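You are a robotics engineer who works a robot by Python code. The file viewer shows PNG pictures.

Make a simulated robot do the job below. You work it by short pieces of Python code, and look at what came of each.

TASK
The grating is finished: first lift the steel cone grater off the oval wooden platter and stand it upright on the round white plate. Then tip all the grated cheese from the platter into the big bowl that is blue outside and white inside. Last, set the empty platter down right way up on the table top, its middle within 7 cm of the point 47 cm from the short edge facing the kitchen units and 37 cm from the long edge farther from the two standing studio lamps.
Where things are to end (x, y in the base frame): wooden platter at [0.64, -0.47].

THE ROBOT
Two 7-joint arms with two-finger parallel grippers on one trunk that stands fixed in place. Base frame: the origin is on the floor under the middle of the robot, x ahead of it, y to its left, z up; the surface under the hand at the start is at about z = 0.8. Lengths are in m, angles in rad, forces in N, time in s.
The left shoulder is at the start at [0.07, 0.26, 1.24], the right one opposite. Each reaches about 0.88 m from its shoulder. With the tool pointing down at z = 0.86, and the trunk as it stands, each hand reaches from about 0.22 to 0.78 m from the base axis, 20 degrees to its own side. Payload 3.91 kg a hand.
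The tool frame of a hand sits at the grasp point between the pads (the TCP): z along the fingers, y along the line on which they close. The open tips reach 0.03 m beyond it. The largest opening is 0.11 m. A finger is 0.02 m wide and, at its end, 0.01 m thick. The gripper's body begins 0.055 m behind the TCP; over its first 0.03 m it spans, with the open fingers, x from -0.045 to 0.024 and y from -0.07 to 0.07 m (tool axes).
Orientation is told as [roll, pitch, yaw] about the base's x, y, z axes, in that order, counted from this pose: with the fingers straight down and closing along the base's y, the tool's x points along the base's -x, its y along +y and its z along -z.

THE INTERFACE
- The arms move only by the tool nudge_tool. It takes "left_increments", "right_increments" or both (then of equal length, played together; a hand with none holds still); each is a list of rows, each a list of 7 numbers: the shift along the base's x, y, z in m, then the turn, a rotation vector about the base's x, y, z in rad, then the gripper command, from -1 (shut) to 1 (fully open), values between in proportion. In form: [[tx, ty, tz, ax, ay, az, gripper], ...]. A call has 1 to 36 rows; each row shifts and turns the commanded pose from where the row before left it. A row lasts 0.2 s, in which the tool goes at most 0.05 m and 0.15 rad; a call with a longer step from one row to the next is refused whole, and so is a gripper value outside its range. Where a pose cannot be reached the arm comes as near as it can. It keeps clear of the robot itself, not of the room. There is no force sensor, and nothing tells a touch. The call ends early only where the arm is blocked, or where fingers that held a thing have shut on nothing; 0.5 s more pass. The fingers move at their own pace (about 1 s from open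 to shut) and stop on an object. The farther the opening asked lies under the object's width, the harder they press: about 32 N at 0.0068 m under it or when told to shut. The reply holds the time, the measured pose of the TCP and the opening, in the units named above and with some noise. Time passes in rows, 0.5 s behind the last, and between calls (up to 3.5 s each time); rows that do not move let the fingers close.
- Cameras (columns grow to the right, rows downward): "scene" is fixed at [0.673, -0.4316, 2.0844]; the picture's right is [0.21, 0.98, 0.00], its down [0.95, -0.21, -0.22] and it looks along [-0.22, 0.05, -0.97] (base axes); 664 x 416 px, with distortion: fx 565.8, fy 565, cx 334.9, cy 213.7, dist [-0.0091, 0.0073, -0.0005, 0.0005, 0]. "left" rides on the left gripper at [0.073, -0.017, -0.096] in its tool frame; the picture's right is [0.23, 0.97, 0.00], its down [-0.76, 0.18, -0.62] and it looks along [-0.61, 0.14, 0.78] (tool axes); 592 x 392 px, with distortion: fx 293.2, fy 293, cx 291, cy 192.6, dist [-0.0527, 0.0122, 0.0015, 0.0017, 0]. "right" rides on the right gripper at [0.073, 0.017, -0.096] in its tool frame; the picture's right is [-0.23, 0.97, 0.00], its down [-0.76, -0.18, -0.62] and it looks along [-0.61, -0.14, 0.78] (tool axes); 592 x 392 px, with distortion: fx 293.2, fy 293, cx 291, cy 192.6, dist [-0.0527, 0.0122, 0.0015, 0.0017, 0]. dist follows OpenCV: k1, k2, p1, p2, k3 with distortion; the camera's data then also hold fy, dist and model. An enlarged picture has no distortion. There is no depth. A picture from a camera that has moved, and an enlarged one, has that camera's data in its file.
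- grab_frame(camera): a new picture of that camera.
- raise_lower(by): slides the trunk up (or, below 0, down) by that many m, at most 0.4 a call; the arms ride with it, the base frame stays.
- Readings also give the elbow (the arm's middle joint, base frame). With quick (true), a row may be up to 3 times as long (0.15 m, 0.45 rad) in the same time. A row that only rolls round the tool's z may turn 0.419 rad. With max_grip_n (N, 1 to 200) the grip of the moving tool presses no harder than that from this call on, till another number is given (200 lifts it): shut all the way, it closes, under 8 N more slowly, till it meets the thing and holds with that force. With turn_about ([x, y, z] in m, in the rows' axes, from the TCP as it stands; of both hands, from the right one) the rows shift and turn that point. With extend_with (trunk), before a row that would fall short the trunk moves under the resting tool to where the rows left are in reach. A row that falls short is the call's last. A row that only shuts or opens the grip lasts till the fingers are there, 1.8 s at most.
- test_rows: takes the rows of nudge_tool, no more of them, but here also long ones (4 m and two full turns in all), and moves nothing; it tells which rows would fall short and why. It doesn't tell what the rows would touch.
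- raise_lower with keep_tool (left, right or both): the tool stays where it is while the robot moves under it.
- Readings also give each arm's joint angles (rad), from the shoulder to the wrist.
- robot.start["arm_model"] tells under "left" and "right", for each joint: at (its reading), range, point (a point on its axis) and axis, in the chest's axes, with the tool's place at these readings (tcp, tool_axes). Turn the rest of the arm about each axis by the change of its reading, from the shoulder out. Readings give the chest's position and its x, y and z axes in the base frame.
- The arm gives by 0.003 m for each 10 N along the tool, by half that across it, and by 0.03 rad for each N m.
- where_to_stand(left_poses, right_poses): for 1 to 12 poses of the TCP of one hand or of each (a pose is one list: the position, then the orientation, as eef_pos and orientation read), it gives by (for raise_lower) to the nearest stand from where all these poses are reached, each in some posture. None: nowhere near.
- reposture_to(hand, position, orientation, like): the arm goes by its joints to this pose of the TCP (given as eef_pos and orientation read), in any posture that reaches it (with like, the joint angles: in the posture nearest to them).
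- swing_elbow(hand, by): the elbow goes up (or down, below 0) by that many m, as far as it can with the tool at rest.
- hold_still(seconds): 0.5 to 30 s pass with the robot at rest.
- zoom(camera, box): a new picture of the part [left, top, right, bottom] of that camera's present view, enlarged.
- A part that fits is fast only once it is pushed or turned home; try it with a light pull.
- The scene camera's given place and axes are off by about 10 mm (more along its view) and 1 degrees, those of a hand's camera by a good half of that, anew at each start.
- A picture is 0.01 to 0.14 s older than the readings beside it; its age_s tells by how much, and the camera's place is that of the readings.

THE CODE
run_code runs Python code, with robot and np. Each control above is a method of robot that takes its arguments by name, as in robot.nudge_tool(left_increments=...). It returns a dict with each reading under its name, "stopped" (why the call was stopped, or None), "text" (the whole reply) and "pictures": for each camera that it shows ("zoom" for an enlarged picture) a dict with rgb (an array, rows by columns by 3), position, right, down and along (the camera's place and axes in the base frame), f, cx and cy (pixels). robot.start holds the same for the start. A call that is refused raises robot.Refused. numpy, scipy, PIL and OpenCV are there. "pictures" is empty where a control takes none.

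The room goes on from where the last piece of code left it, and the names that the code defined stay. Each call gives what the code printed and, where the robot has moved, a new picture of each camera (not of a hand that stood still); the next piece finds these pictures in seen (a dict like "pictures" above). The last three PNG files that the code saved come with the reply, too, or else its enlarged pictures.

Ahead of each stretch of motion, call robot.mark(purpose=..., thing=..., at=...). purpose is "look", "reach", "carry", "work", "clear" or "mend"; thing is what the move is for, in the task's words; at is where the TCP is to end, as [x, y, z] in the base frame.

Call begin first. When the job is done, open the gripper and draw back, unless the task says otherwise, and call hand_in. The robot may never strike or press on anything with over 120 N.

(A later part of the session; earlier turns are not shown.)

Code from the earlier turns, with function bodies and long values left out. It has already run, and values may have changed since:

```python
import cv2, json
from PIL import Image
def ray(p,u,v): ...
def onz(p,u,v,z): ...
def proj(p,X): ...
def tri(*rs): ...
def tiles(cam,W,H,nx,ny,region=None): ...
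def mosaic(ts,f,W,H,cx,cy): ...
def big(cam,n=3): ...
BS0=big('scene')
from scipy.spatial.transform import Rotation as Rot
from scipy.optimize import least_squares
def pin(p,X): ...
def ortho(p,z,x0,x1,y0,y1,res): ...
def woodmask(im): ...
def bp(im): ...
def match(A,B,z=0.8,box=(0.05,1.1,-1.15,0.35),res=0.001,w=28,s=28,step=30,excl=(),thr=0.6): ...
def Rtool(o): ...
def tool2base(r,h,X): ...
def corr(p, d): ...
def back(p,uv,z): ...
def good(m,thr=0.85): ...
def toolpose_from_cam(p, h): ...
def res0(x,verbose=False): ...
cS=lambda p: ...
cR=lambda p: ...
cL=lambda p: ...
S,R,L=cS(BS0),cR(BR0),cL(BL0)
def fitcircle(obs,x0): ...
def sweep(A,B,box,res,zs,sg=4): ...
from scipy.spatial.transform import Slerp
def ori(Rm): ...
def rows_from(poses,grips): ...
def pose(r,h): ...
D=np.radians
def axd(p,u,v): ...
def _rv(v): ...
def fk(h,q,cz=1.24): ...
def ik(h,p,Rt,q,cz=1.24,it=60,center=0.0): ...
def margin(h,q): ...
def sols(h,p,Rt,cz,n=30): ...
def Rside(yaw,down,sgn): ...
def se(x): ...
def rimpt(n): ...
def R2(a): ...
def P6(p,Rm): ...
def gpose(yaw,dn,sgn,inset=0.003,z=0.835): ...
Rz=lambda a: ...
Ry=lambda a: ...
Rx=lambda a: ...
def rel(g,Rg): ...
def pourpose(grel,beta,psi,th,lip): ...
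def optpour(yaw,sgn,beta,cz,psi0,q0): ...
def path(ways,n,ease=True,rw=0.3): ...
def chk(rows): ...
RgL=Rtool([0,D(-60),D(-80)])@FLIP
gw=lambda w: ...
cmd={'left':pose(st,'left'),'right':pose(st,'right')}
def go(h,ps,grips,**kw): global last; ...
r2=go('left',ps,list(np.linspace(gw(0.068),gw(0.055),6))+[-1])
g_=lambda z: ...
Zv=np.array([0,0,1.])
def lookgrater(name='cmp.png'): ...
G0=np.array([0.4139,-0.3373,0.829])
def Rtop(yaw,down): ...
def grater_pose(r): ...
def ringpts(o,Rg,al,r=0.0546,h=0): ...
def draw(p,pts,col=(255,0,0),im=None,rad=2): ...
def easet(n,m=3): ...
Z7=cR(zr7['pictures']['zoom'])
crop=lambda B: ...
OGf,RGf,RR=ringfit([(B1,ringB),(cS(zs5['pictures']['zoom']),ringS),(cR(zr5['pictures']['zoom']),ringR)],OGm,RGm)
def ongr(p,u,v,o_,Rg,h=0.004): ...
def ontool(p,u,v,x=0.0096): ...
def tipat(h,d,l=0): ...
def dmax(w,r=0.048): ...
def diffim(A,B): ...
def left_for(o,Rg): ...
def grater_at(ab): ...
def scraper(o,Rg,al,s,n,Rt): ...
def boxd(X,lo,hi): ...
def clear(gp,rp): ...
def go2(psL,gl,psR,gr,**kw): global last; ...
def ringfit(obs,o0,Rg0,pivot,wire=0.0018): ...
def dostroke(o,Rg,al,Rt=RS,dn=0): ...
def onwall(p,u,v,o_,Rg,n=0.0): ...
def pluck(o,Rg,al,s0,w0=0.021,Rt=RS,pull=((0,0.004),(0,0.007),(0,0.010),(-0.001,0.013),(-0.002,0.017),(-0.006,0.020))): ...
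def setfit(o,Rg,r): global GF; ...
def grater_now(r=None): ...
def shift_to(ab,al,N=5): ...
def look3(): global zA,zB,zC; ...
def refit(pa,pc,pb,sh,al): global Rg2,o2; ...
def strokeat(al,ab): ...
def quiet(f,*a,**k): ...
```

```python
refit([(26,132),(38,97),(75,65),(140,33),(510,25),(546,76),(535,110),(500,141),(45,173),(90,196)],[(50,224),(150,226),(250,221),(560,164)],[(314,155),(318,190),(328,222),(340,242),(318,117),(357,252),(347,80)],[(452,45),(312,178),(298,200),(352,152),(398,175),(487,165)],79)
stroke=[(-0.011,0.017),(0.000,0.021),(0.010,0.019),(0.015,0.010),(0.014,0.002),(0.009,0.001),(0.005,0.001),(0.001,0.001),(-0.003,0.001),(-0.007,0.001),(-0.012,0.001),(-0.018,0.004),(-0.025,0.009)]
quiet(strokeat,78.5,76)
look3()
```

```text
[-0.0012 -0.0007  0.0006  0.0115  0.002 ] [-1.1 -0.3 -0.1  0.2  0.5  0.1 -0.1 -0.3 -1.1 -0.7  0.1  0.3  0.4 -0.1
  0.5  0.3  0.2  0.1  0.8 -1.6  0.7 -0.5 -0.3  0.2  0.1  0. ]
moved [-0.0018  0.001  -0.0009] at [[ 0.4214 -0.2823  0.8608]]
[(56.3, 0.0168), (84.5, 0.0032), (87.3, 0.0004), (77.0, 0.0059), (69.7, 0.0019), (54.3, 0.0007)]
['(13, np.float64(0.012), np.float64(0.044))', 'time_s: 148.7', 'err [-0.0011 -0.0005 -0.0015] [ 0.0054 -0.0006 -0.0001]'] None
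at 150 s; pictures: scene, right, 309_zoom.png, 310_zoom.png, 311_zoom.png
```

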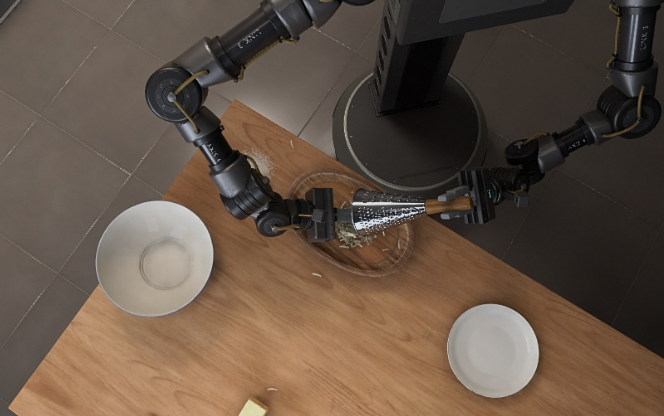

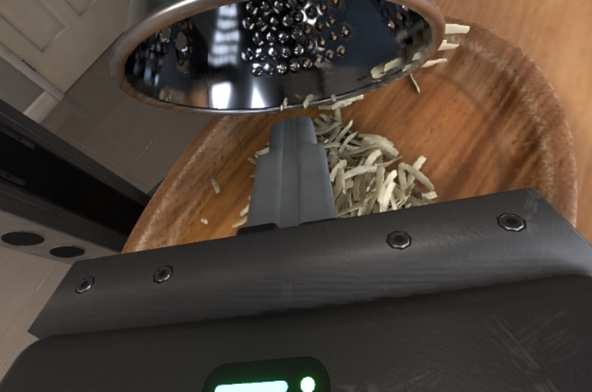

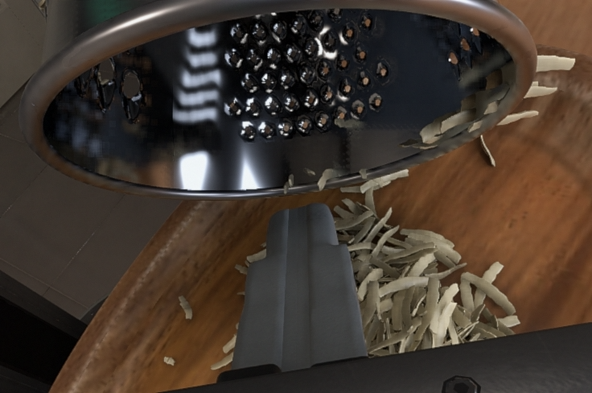

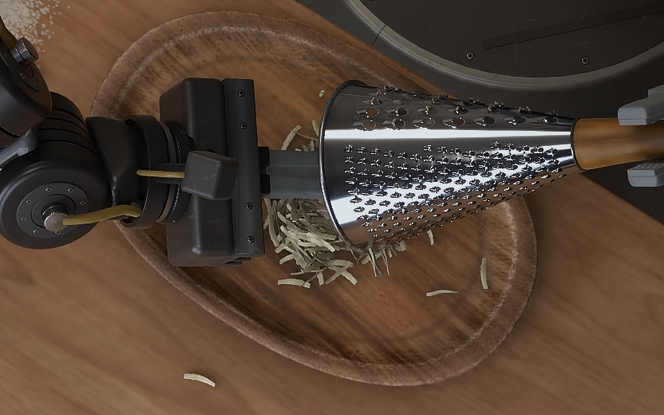

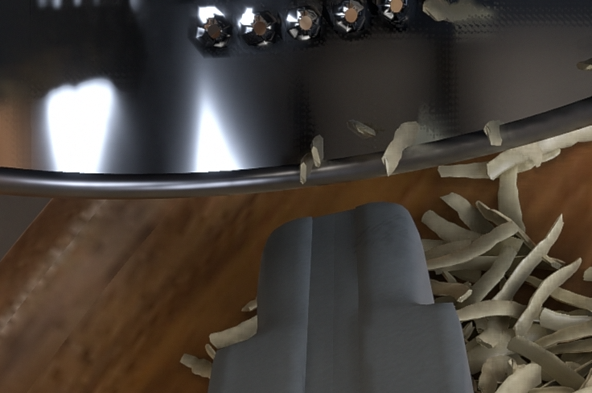

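```python
zl20=robot.zoom(camera='left', box=[150,100,380,280]);Image.fromarray(g_(zl20)).save('l.png')
PLc=np.array([0.7569,-0.0938]);bxp=(PLc[0]-.11,PLc[0]+.11,PLc[1]-.11,PLc[1]+.11)
def enh(p,z):
    a=cv2.cvtColor(ortho(p,z,*bxp,0.0004),cv2.COLOR_RGB2GRAY).astype(np.float32)[:549,:549];a=cv2.GaussianBlur(a,(0,0),3);a=a-cv2.GaussianBlur(a,(0,0),14)
    a=np.clip(128+a*60,0,255).astype(np.uint8);a=cv2.cvtColor(a,cv2.COLOR_GRAY2RGB)
    for t in np.arange(0,6.28,0.2): cv2.circle(a,(int(275+130*np.cos(t)),int(275+130*np.sin(t))),1,(255,0,0),-1)
    return a
Image.fromarray(np.hstack([enh(S,0.807),enh(L,0.807),enh(Z7,0.807)])).save('plate.png')
```

```text
at 154 s; pictures: l.png, plate.png
```

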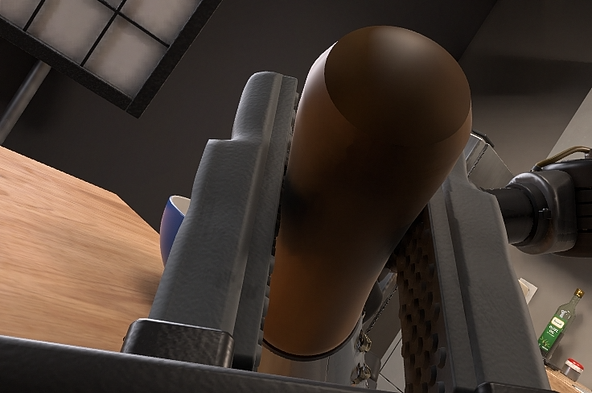

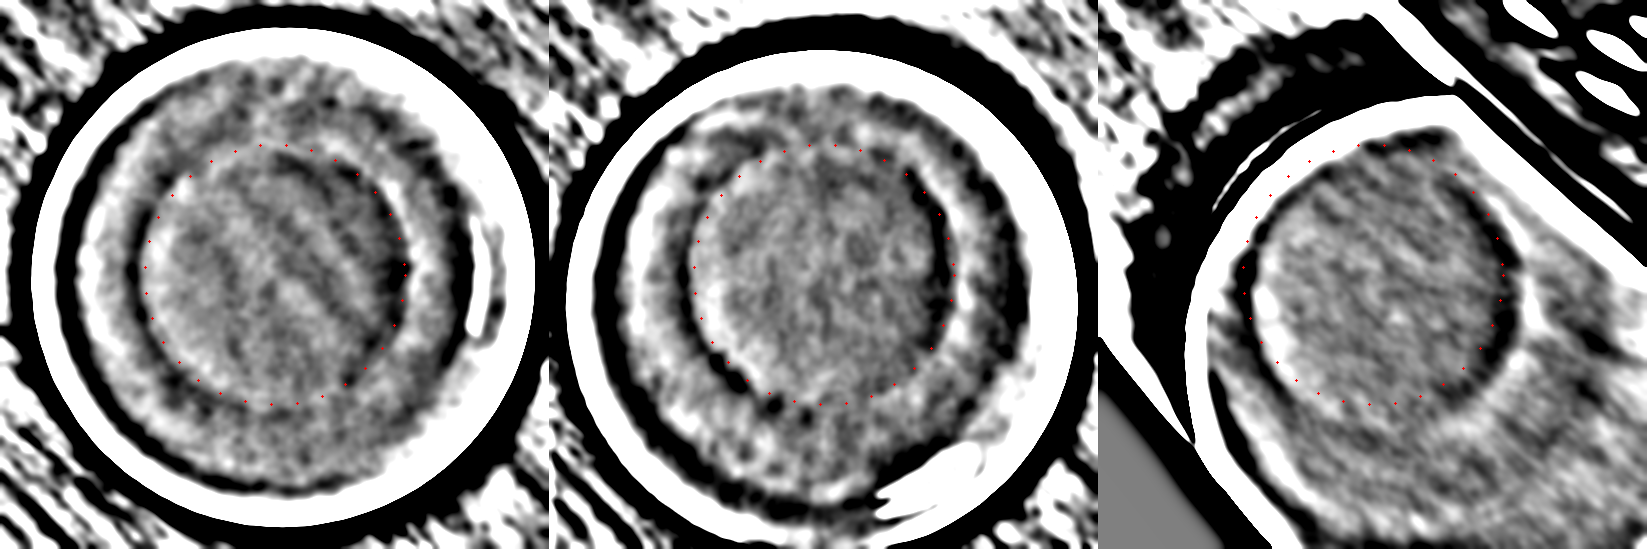

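```python
zl21=robot.zoom(camera='left', box=[150,120,380,300])
pl_,Rl_=pose(last,'left')
def ony0(z,u,v):
    o,r=ray(cL(z['pictures']['zoom']),u,v);o=Rl_.T@(o-pl_);r=Rl_.T@r;return o,r
o,_=ony0(zl21,0,0)
top0=RgL.T@(np.array([0,0,1.0635-1.0263]));fer0=RgL.T@np.array([-0.0155*np.cos(D(-80)),-0.0155*np.sin(D(-80)),0.968-1.0263])
def ang(r): return np.arctan2(r[0],r[2])
dt=ang(ony0(zl20,398,86)[1])-ang(ony0(zl21,396,78.5)[1]);df=ang(ony0(zl20,300,360)[1])-ang(ony0(zl21,305,288)[1])
ax0=RgL.T@Zv;pp=np.cross([0,1,0],ax0)
def f(x): return [ang(Ry(x[0])@P+x[1]*pp-o)-ang(P-o)-d for P,d in ((top0,dt),(fer0,df))]
s=least_squares(f,[0,0],x_scale=[1,.01]);print(np.degrees(s.x[0]),s.x[1],pp)
p2,R2_=pose(r2,'left')
GH=(Ry(s.x[0])@R2_.T@(G0-p2)+s.x[1]*pp,Ry(s.x[0])@R2_.T)
print('cam-based',GH[0],GH[1][:,2]);print('ring fit ',GF[0],GF[1][:,2]);print('at grasp ',R2_.T@(G0-p2),R2_.T@Zv)
def left_for(o,Rg): Rm=Rg@GH[1].T;return o-Rm@GH[0],Rm
g0=(cmd['left'][0]+cmd['left'][1]@GH[0],cmd['left'][1]@GH[1])
RPL=Rz(D(35))
mid=Slerp([0,1],Rot.from_matrix([g0[1],RPL]))([0.3,0.75]).as_matrix()
gps=path([g0,(g0[0]+[0.03,0.03,0.025],mid[0]),(np.array([0.62,-0.17,0.915]),mid[1]),(np.array([*PLc,0.848]),RPL)],22)
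psL=[left_for(*g) for g in gps]
print(chk(rows_from(psL,[-1]*40)),robot.test_rows(left_increments=rows_from(psL+[left_for(np.array([*PLc,0.81]),RPL)],[-1]*40))['text'])
q=np.array(last['left_joint angles'])
for g,(p,Rm) in list(zip(gps,psL))[::2]:
    q,e=ik('left',p,Rm,q);pts=fk('left',q)[2];print(g[0],ringpts(*g,D(np.arange(0,360,3)))[:,2].min().round(3),q.round(2),'j5',pts[4].round(2),'wrist',pts[5].round(2))
def ends(a,b): A,B=onz(S,*a,0.802),onz(S,*b,0.802);return (A+B)/2,np.degrees(np.arctan2(*(B-A)[1::-1])),np.linalg.norm(B-A)
ST=dict(A=ends((1288,992),(1276,1016)),B=ends((937,821),(964,828)),C=ends((873,420),(881,444)),D=ends((802,1169),(831,1171)));print(ST)
```

```text
-8.37418197375269 -0.0005841847855417773 [-0.5    0.    -0.866]
cam-based [-0.1827 -0.002   0.0742] [ 0.9292  0.0025 -0.3697]
ring fit  [-0.1806 -0.0004  0.0783] [ 0.9307  0.0026 -0.3658]
at grasp  [-0.1703 -0.002   0.0996] [ 0.8654  0.0025 -0.501 ]
(22, np.float64(0.025), np.float64(0.089)) every row is in reach
[ 0.4199 -0.3087  0.8999] 0.853 [ 0.77  0.15 -1.7   1.44  0.76  0.45 -1.74] j5 [0.37 0.07 0.88] wrist [0.42 0.01 0.9 ]
[ 0.4215 -0.3059  0.9044] 0.859 [ 0.81  0.17 -1.72  1.52  0.74  0.36 -1.78] j5 [0.37 0.08 0.89] wrist [0.41 0.02 0.92]
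[ 0.4309 -0.2957  0.9169] 0.875 [ 0.9   0.22 -1.74  1.71  0.67  0.11 -1.86] j5 [0.38 0.09 0.94] wrist [0.4  0.02 0.97]
[ 0.4501 -0.2784  0.9249] 0.889 [ 1.01  0.25 -1.73  1.86  0.58 -0.18 -1.9 ] j5 [0.38 0.09 1.  ] wrist [0.4  0.02 1.02]
[ 0.4827 -0.2544  0.9241] 0.893 [ 1.12  0.27 -1.71  1.89  0.48 -0.34 -1.85] j5 [0.41 0.1  1.03] wrist [0.41 0.03 1.06]
[ 0.53   -0.2241  0.9219] 0.897 [ 1.24  0.3  -1.7   1.86  0.34 -0.43 -1.72] j5 [0.44 0.11 1.08] wrist [0.45 0.04 1.09]
[ 0.5821 -0.1925  0.9185] 0.899 [ 1.35  0.3  -1.69  1.77  0.16 -0.46 -1.58] j5 [0.48 0.12 1.12] wrist [0.48 0.04 1.12]
[ 0.629  -0.1647  0.9137] 0.9 [ 1.44  0.27 -1.69  1.66  0.   -0.45 -1.48] j5 [0.51 0.11 1.15] wrist [0.52 0.04 1.14]
[ 0.6723 -0.1397  0.8997] 0.891 [ 1.47  0.24 -1.7   1.52 -0.08 -0.38 -1.46] j5 [0.54 0.11 1.16] wrist [0.56 0.04 1.14]
[ 0.7149 -0.1161  0.8763] 0.872 [ 1.48  0.19 -1.72  1.34 -0.13 -0.31 -1.46] j5 [0.56 0.1  1.16] wrist [0.59 0.04 1.13]
[ 0.7464 -0.0992  0.8553] 0.854 [ 1.47  0.13 -1.75  1.17 -0.16 -0.24 -1.48] j5 [0.59 0.1  1.15] wrist [0.62 0.03 1.12]
[ 0.7569 -0.0938  0.848 ] 0.848 [ 1.47  0.1  -1.76  1.11 -0.17 -0.21 -1.49] j5 [0.59 0.09 1.14] wrist [0.63 0.03 1.12]
{'A': (array([ 0.6946, -0.2218,  0.802 ]), np.float64(-41.26422393037774), np.float64(0.019745520155967547)), 'B': (array([ 0.5123, -0.4326,  0.802 ]), np.float64(63.01249830835561), np.float64(0.021077935811525617)), 'C': (array([ 0.1931, -0.4243,  0.802 ]), np.float64(5.897919091418815), np.float64(0.021324201616910284)), 'D': (array([ 0.7354, -0.579 ,  0.802 ]), np.float64(73.72457390868678), np.float64(0.020957123949882098))}
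at 158 s; pictures: scene, 314_zoom.png
```

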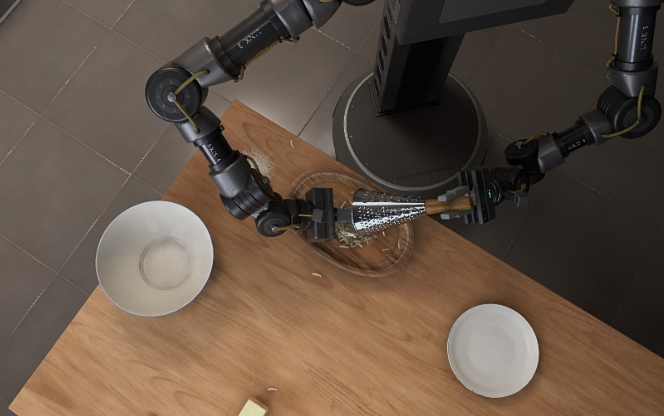

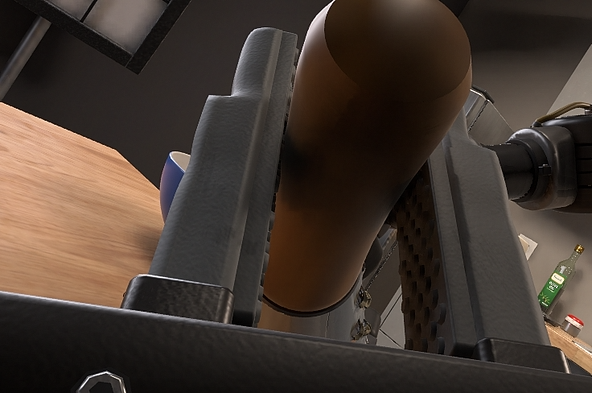

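```python
RB=Rtop(D(63),D(88));pB=ST['B'][0].copy();pB[2]=0.8005
hB=pB-0.030*RB[:,2]+0.035*Zv
p0,R0r=cmd['right']
psR=path([cmd['right'],(p0-0.055*R0r[:,2]+[0.01,0,0.0],Rtop(D(78),D(32))),(np.array([0.47,-0.43,0.92]),Rtop(D(70),D(62))),(hB+[0,0,0.03],Rtop(D(65),D(82))),(hB,RB)],22)
for g,rp_ in list(zip(gps,psR)): print(rp_[0],(rp_[0]+.03*rp_[1][:,2]).round(3),[float(x) for x in clear(g,rp_)])
print(chk(rows_from(psR,[-1]*40)),robot.test_rows(left_increments=rows_from(psL,[-1]*40),right_increments=rows_from(psR,[-1]*40))['text'])
```

```text
[ 0.4115 -0.3292  0.8696] [ 0.415 -0.302  0.857] [0.044, 0.047, 0.017]
[ 0.4115 -0.3318  0.8707] [ 0.415 -0.305  0.858] [0.047, 0.049, 0.02]
[ 0.4116 -0.3398  0.8742] [ 0.416 -0.313  0.861] [0.054, 0.056, 0.031]
[ 0.4121 -0.353   0.8799] [ 0.417 -0.327  0.866] [0.065, 0.068, 0.048]
[ 0.4134 -0.3691  0.887 ] [ 0.418 -0.344  0.872] [0.081, 0.083, 0.067]
[ 0.4152 -0.3816  0.8931] [ 0.42  -0.357  0.877] [0.095, 0.096, 0.077]
[ 0.4186 -0.3912  0.8982] [ 0.424 -0.368  0.88 ] [0.108, 0.108, 0.084]
[ 0.4238 -0.4     0.9031] [ 0.429 -0.378  0.884] [0.123, 0.121, 0.093]
[ 0.4304 -0.4079  0.9077] [ 0.436 -0.387  0.887] [0.142, 0.137, 0.108]
[ 0.4381 -0.4148  0.9118] [ 0.444 -0.395  0.89 ] [0.162, 0.153, 0.126]
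[ 0.4464 -0.4206  0.9152] [ 0.452 -0.403  0.892] [0.183, 0.17, 0.147]
[ 0.4548 -0.4251  0.9179] [ 0.46  -0.409  0.893] [0.205, 0.187, 0.17]
[ 0.463  -0.4283  0.9195] [ 0.468 -0.414  0.894] [0.225, 0.202, 0.192]
[ 0.4706 -0.4301  0.92  ] [ 0.475 -0.417  0.893] [0.242, 0.215, 0.214]
[ 0.4794 -0.4312  0.9188] [ 0.484 -0.42   0.891] [0.257, 0.225, 0.233]
[ 0.4895 -0.4321  0.9159] [ 0.493 -0.422  0.888] [0.271, 0.234, 0.251]
[ 0.4994 -0.4328  0.9113] [ 0.503 -0.425  0.883] [0.285, 0.244, 0.269]
[ 0.5073 -0.4333  0.9053] [ 0.51  -0.427  0.876] [0.3, 0.254, 0.288]
[ 0.5115 -0.4336  0.8981] [ 0.513 -0.429  0.869] [0.316, 0.266, 0.308]
[ 0.5118 -0.4336  0.8886] [ 0.513 -0.431  0.859] [0.33, 0.277, 0.328]
[ 0.5118 -0.4336  0.8763] [ 0.513 -0.432  0.846] [0.34, 0.283, 0.342]
[ 0.5118 -0.4336  0.8682] [ 0.512 -0.432  0.838] [0.345, 0.287, 0.351]
[ 0.5118 -0.4336  0.8655] [ 0.512 -0.433  0.835] [0.347, 0.288, 0.354]
(22, np.float64(0.018), np.float64(0.066)) every row is in reach
at 162 s; pictures: scene
```

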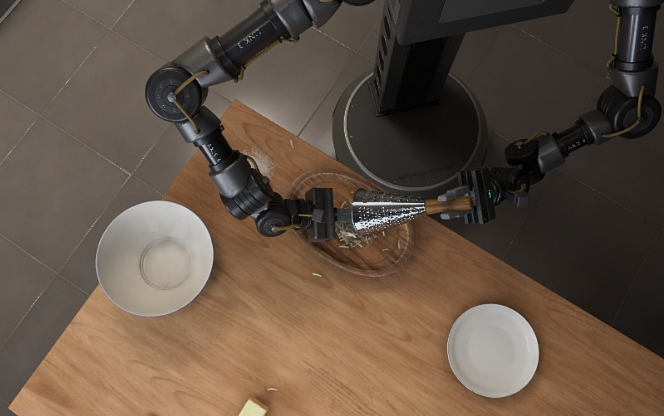

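```python
robot.mark(purpose='carry',thing='steel cone grater',at=[float(x) for x in left_for(np.array([*PLc,0.811]),RPL)[0]])
r20=go2(psL,-1,psR,gw(0.018))
zP=robot.zoom(camera='scene', box=[430,285,560,405]);zQ=robot.zoom(camera='right', box=[190,60,400,210])
o_=cmd['left'][0]+cmd['left'][1]@GH[0]
Image.fromarray(draw(cS(zP['pictures']['zoom']),np.vstack([ringpts(o_,RPL,D(np.arange(0,360,15)),RR),o_+0.2345*Zv]))).resize((1328,830)).save('p.png');Image.fromarray(g_(zQ)).save('q.png')
```

```text
(22, np.float64(0.025), np.float64(0.089)) (22, np.float64(0.018), np.float64(0.066))
time_s: 167.4
left_eef_pos: [0.7564, -0.093, 1.0449]
left_orientation: [0.03, 1.193, 2.378]
left_grip_width: 0.0247
left_joint angles: [1.468, 0.108, -1.752, 1.11, -0.168, -0.204, -1.485]
left_elbow: [0.4467, 0.2677, 1.1956]
right_eef_pos: [0.5105, -0.4329, 0.8629]
right_orientation: [0.001, 0.039, -2.041]
right_grip_width: 0.018
right_joint angles: [1.374, 0.956, -1.653, 1.55, -1.29, -0.091, -2.089]
right_elbow: [0.3094, -0.554, 1.1893]
left joints allow a turn about the tool's z of: [2.094, -4.189]
right joints allow a turn about the tool's z of: [5.061, -0.873]
trunk travel left (down, up): [-0.75, 0.19]
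chest position: [-0.0, 0.0002, 1.2412]
chest axes: [[1.0, 0.0, -0.0003], [0.0, 1.0, 0.0002], [0.0003, -0.0002, 1.0]]
err left [ 0.0016  0.0008 -0.0003] [-0.0067  0.0054 -0.0054]
err right [-0.0013  0.0007 -0.0026] [ 0.0032 -0.0027  0.001 ]
at 168 s; pictures: scene, right, left, p.png, q.png
```

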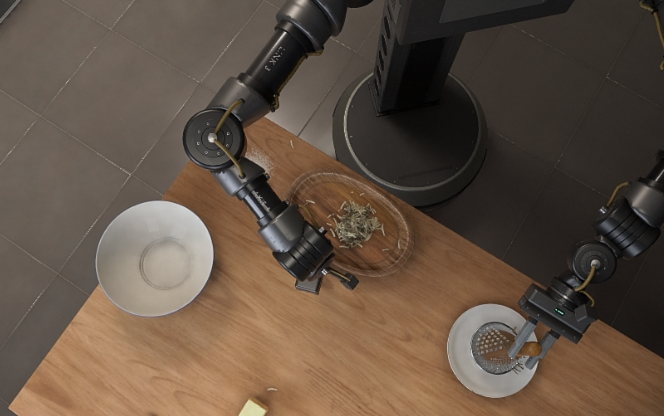

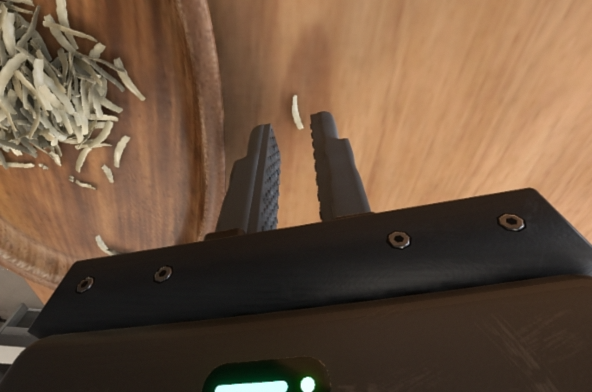

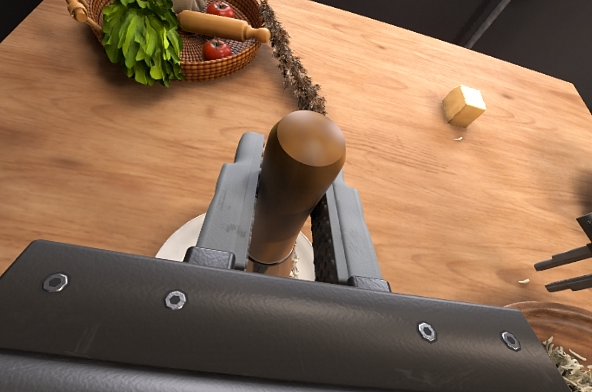

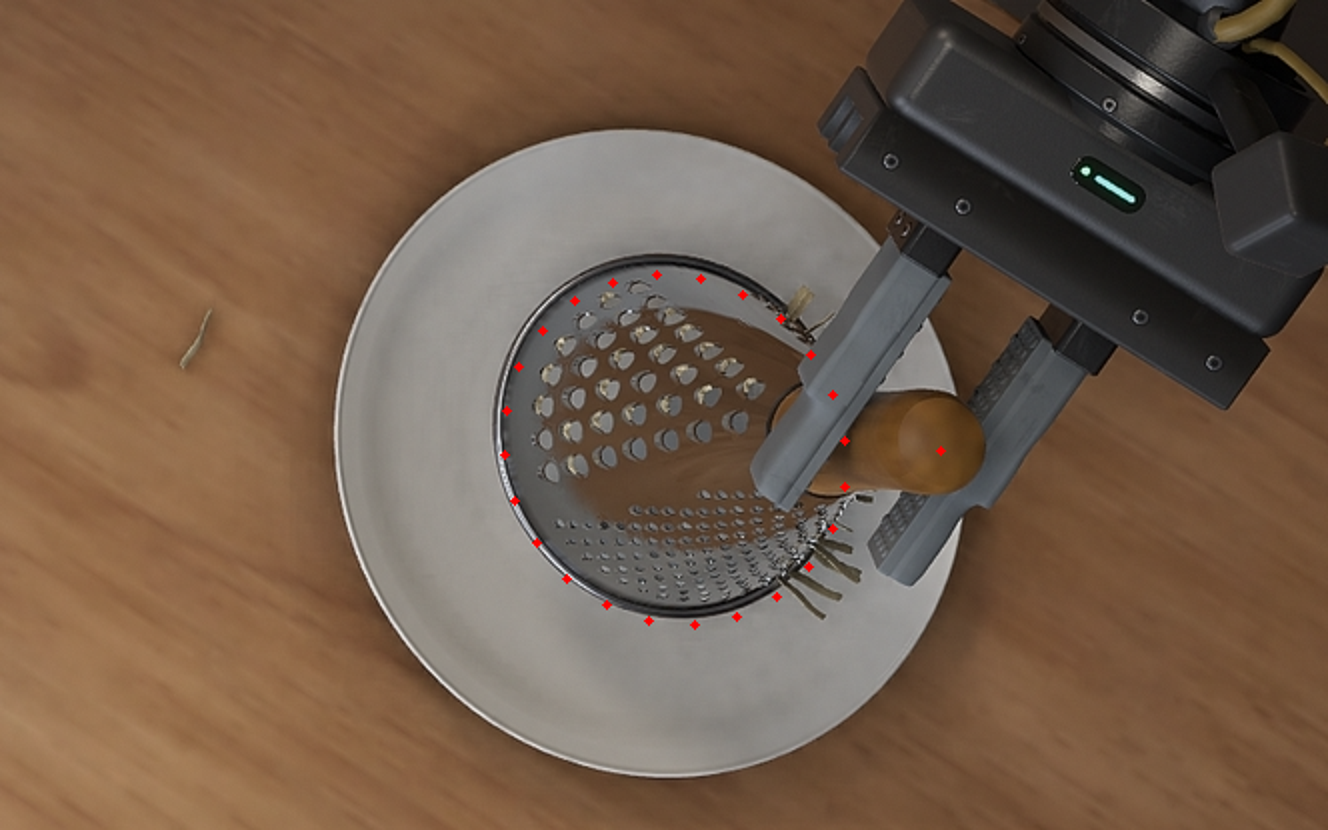

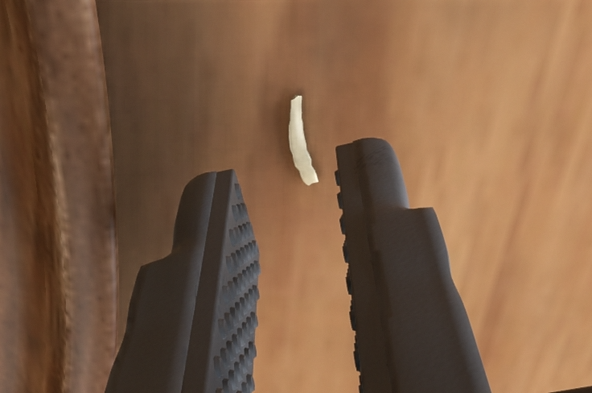

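```python
tgt=left_for(np.array([PLc[0]+0.0035,PLc[1]+0.001,0.8100]),RPL)
ps=path([cmd['left'],(tgt[0]+0.006*Zv,tgt[1])],5)+[(tgt[0]+0.003*Zv,tgt[1]),tgt]
r21=go('left',ps,-1)
zP=robot.zoom(camera='scene', box=[430,285,560,405])
o_=np.array([*PLc,0.8115])
Image.fromarray(draw(cS(zP['pictures']['zoom']),np.vstack([ringpts(o_,RPL,D(np.arange(0,360,15)),RR),o_+0.2345*Zv]))).resize((1328,830)).save('p.png')
ZQ=cR(zQ['pictures']['zoom']);print(tri(ray(ZQ,312,184),ray(S,937,821)),tri(ray(ZQ,297,97),ray(S,964,828)),tri(ray(ZQ,299,140),ray(S,950,823),ray(cL(r20['pictures']['left'] if 'left' in r20['pictures'] else seen['left']),524,281)))
```

```text
(7, np.float64(0.009), np.float64(0.0))
time_s: 169.6
left_eef_pos: [0.7584, -0.0909, 1.0077]
left_orientation: [0.03, 1.193, 2.379]
left_grip_width: 0.0244
left_joint angles: [1.401, 0.086, -1.777, 1.037, -0.105, -0.171, -1.527]
left_elbow: [0.4446, 0.263, 1.1722]
right_eef_pos: [0.511, -0.433, 0.8632]
right_orientation: [0.001, 0.039, -2.041]
right_grip_width: 0.018
right_joint angles: [1.374, 0.956, -1.651, 1.55, -1.29, -0.089, -2.091]
right_elbow: [0.3094, -0.554, 1.1893]
left joints allow a turn about the tool's z of: [2.094, -4.189]
trunk travel left (down, up): [-0.75, 0.19]
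chest position: [0.0002, 0.0002, 1.2412]
chest axes: [[1.0, 0.0, -0.0004], [0.0, 1.0, 0.0003], [0.0004, -0.0003, 1.0]]
err [0.0001 0.0019 0.0005] [-0.0067  0.0054 -0.0044]
(array([ 0.5086, -0.4425,  0.8016]), [0.0011804073705092327, 0.0011804073705092173]) (array([ 0.5189, -0.4238,  0.8034]), [0.0016841580583567555, 0.0016841580583568264]) (array([ 0.514 , -0.4329,  0.8042]), [0.0013288832116584038, 0.00255315296964303, 0.0020738158185809917])
at 170 s; pictures: scene, left, p.png
```

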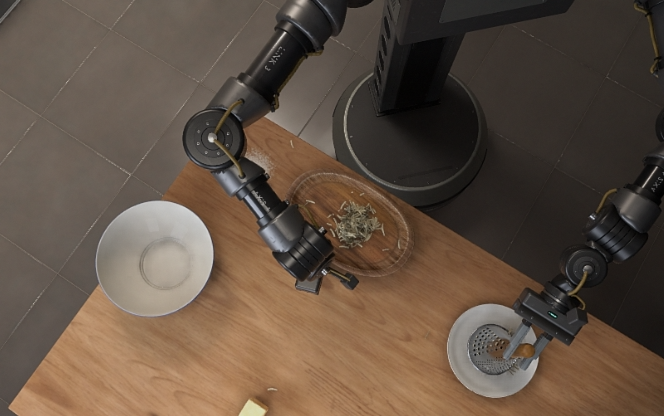

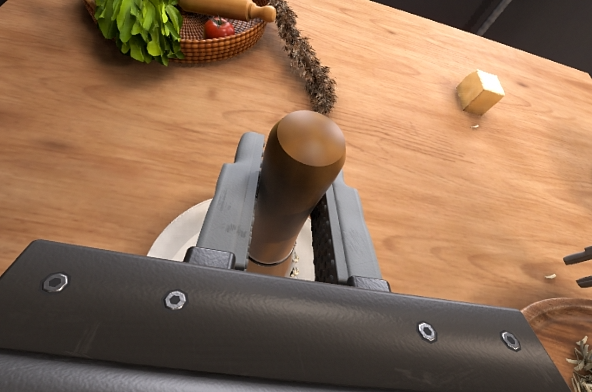

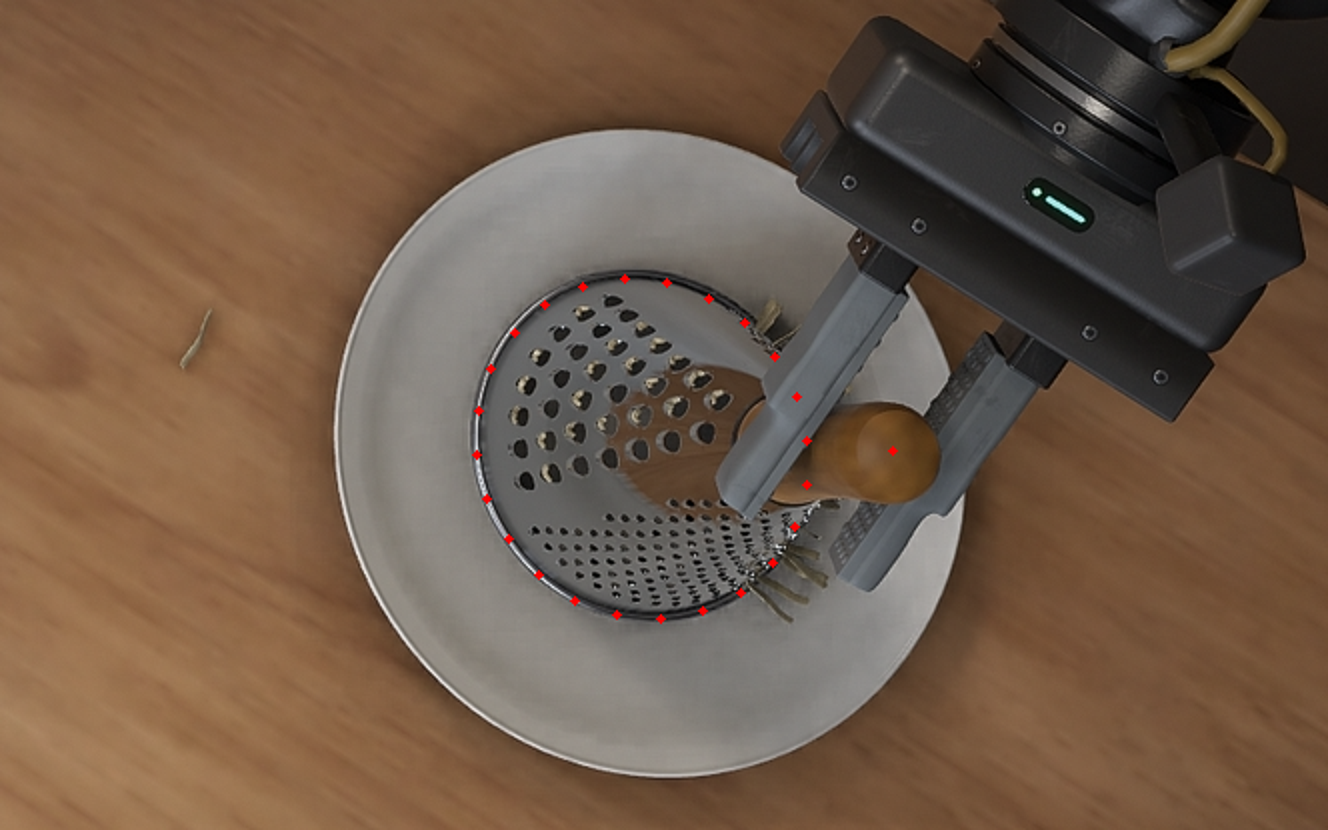

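```python
p,Rm=cmd['left'];p=p-0.0015*Zv;aL=Rm[:,2]
park=p-0.17*aL+np.array([-0.02,0.02,0.02])
robot.mark(purpose='clear',thing='steel cone grater',at=[float(x) for x in park])
ps=[cmd['left'],(p,Rm)]+path([(p,Rm),(p-0.07*aL,Rm),(park,Rm)],9)
quiet(go,'left',ps,[-1]+[gw(0.07)]*10)
def tipon(P,Rt):
    # TCP that puts the middle of the fingertips' end over P, their lowest edge at the height of P
    c=P-Rt@np.array([0,0.0015,0.030]);c[2]+=0.009*abs(Rt[2,0]);return c
sB=onz(ZQ,301,140,0.8025);print(sB)
def pick(P,Rt,zt=0.800,lift=0.03):
    c=tipon(np.array([P[0],P[1],zt]),Rt)
    robot.mark(purpose='mend',thing='grated cheese: a stray shred on the table',at=[float(x) for x in c])
    ps=path([cmd['right'],(c+0.004*Zv,Rt)],4)+[(c,Rt),(c,Rt),(c,Rt),(c+0.006*Zv,Rt),(c+0.018*Zv,Rt),(c+lift*Zv,Rt)]
    return quiet(go,'right',ps,[gw(0.018)]*6+[-1]*4,max_grip_n=5)
r22=pick(sB,RB)
zQ=robot.zoom(camera='right', box=[190,60,400,210])
uv=proj(cL(robot.grab_frame(camera='left')['pictures']['left']),sB+0.015*Zv)[0];print(uv)
zl=robot.zoom(camera='left', box=[int(uv[0]-40),int(uv[1]-30),int(uv[0]+40),int(uv[1]+30)])
```

```text
['(11, np.float64(0.034), np.float64(0.0))', 'time_s: 172.7', 'err [0.0004 0.0018 0.0011] [ 0.0014  0.0031 -0.0038]'] None
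[ 0.5148 -0.4326  0.8025]
['(10, np.float64(0.012), np.float64(0.0))', 'time_s: 176.2', 'err [-0.0013 -0.0003 -0.0011] [ 0.0014 -0.0018 -0.    ]'] None
[483.4788 185.2244]
at 177 s; pictures: scene, right, left, 328_zoom.png, 330_zoom.png
```

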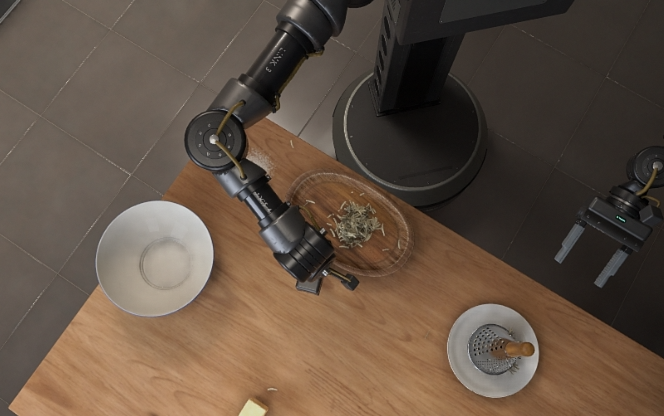

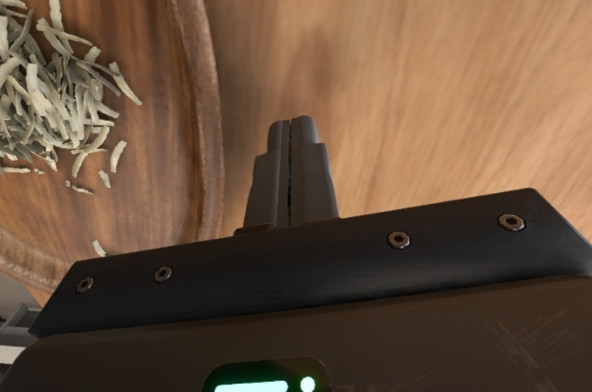

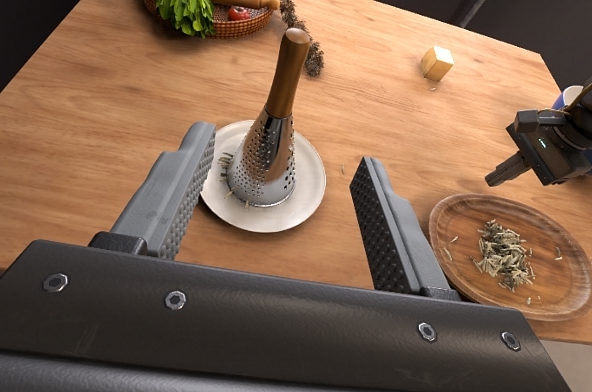

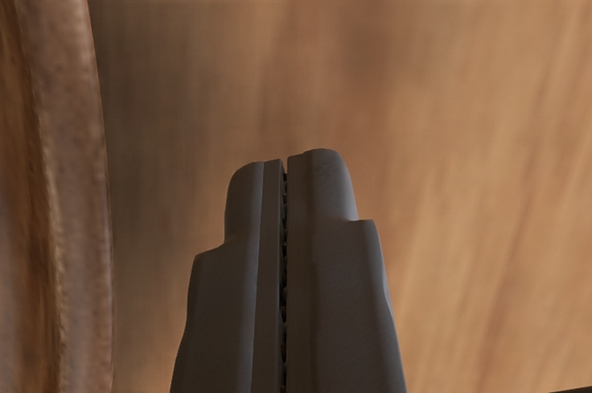

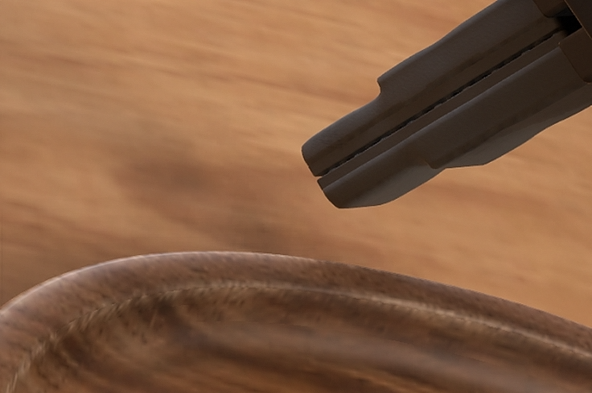

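```python
print(r22['right_grip_width'])
def drop(P,Rt,n,via=None):
    c=tipon(np.array([P[0],P[1],0.838]),Rt);p0,R0_=cmd['right']
    robot.mark(purpose='mend',thing='grated cheese: stray shred back onto the wooden platter',at=[float(x) for x in c])
    sl=Slerp([0,1],Rot.from_matrix([R0_,Rt]));d=c-p0;d[2]=0;L_=np.linalg.norm(d)
    a=p0+d*0.012/L_;a[2]=max(p0[2],0.882);b=c-d*0.012/L_;b[2]=0.882
    ps=path([cmd['right'],(a,sl(0.012/L_).as_matrix())]+(via or [])+[(b,sl(1-0.012/L_).as_matrix()),(c,Rt)],n)
    return quiet(go,'right',ps+[ps[-1]],[-1]*n+[gw(0.022)])
RA=Rtop(D(-22),D(82));hA=tipon(np.array([*ST['A'][0][:2],0.835]),RA)
Rd=Rtop(D(45),D(88));cd=tipon(np.array([0.455,-0.378,0.838]),Rd)
psA=path([(cd,Rd),(cd+[0.02,0.005,0.025],Rtop(D(38),D(88))),(hA+[-0.04,-0.03,0.025],Rtop(D(-12),D(83))),(hA,RA)],15)
print(chk(rows_from(psA,[-1]*40)),robot.test_rows(right_increments=rows_from([cmd['right']]+psA+[(hA-0.035*Zv,RA)],[-1]*40))['text'])
r23=drop((0.455,-0.378),Rd,7)
zQ=robot.zoom(camera='right', box=[150,30,440,230])
```

```text
0.0
(15, np.float64(0.029), np.float64(0.108)) every row is in reach
['(8, np.float64(0.022), np.float64(0.077))', 'time_s: 182.0', 'err [-0.0006 -0.0006 -0.0007] [-0.0021 -0.0036 -0.0009]'] None
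at 182 s; pictures: scene, right, 334_zoom.png
```

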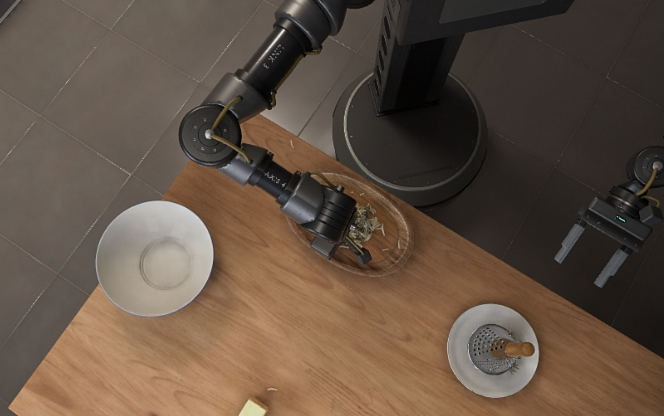

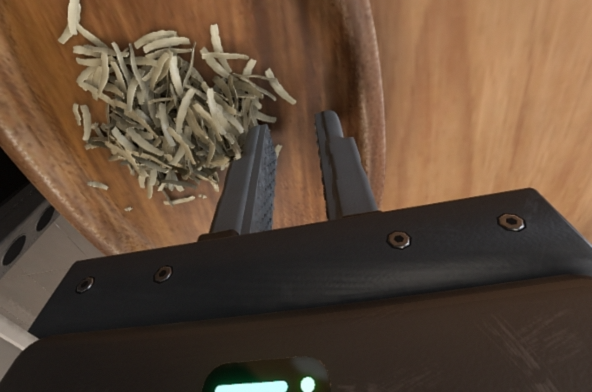

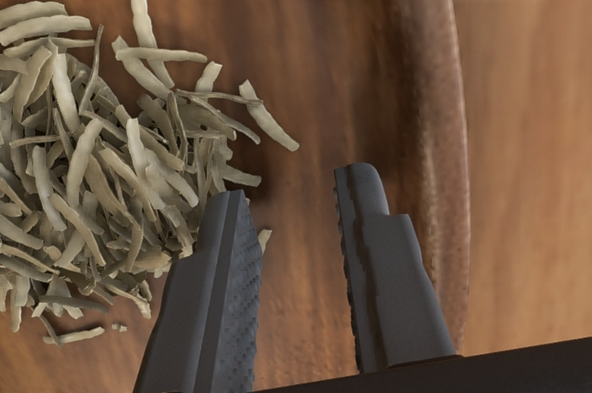

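```python
BS4=big('scene');Image.fromarray(BS4['rgb']).save('bs4.png');Image.fromarray(diffim(BS0,BS4)).save('d.png')
zl=robot.zoom(camera='left', box=[410,150,592,330]);Image.fromarray(g_(zl)).resize((1184,786)).save('l.png')
```

```text
at 182 s; pictures: bs4.png, d.png, l.png
```

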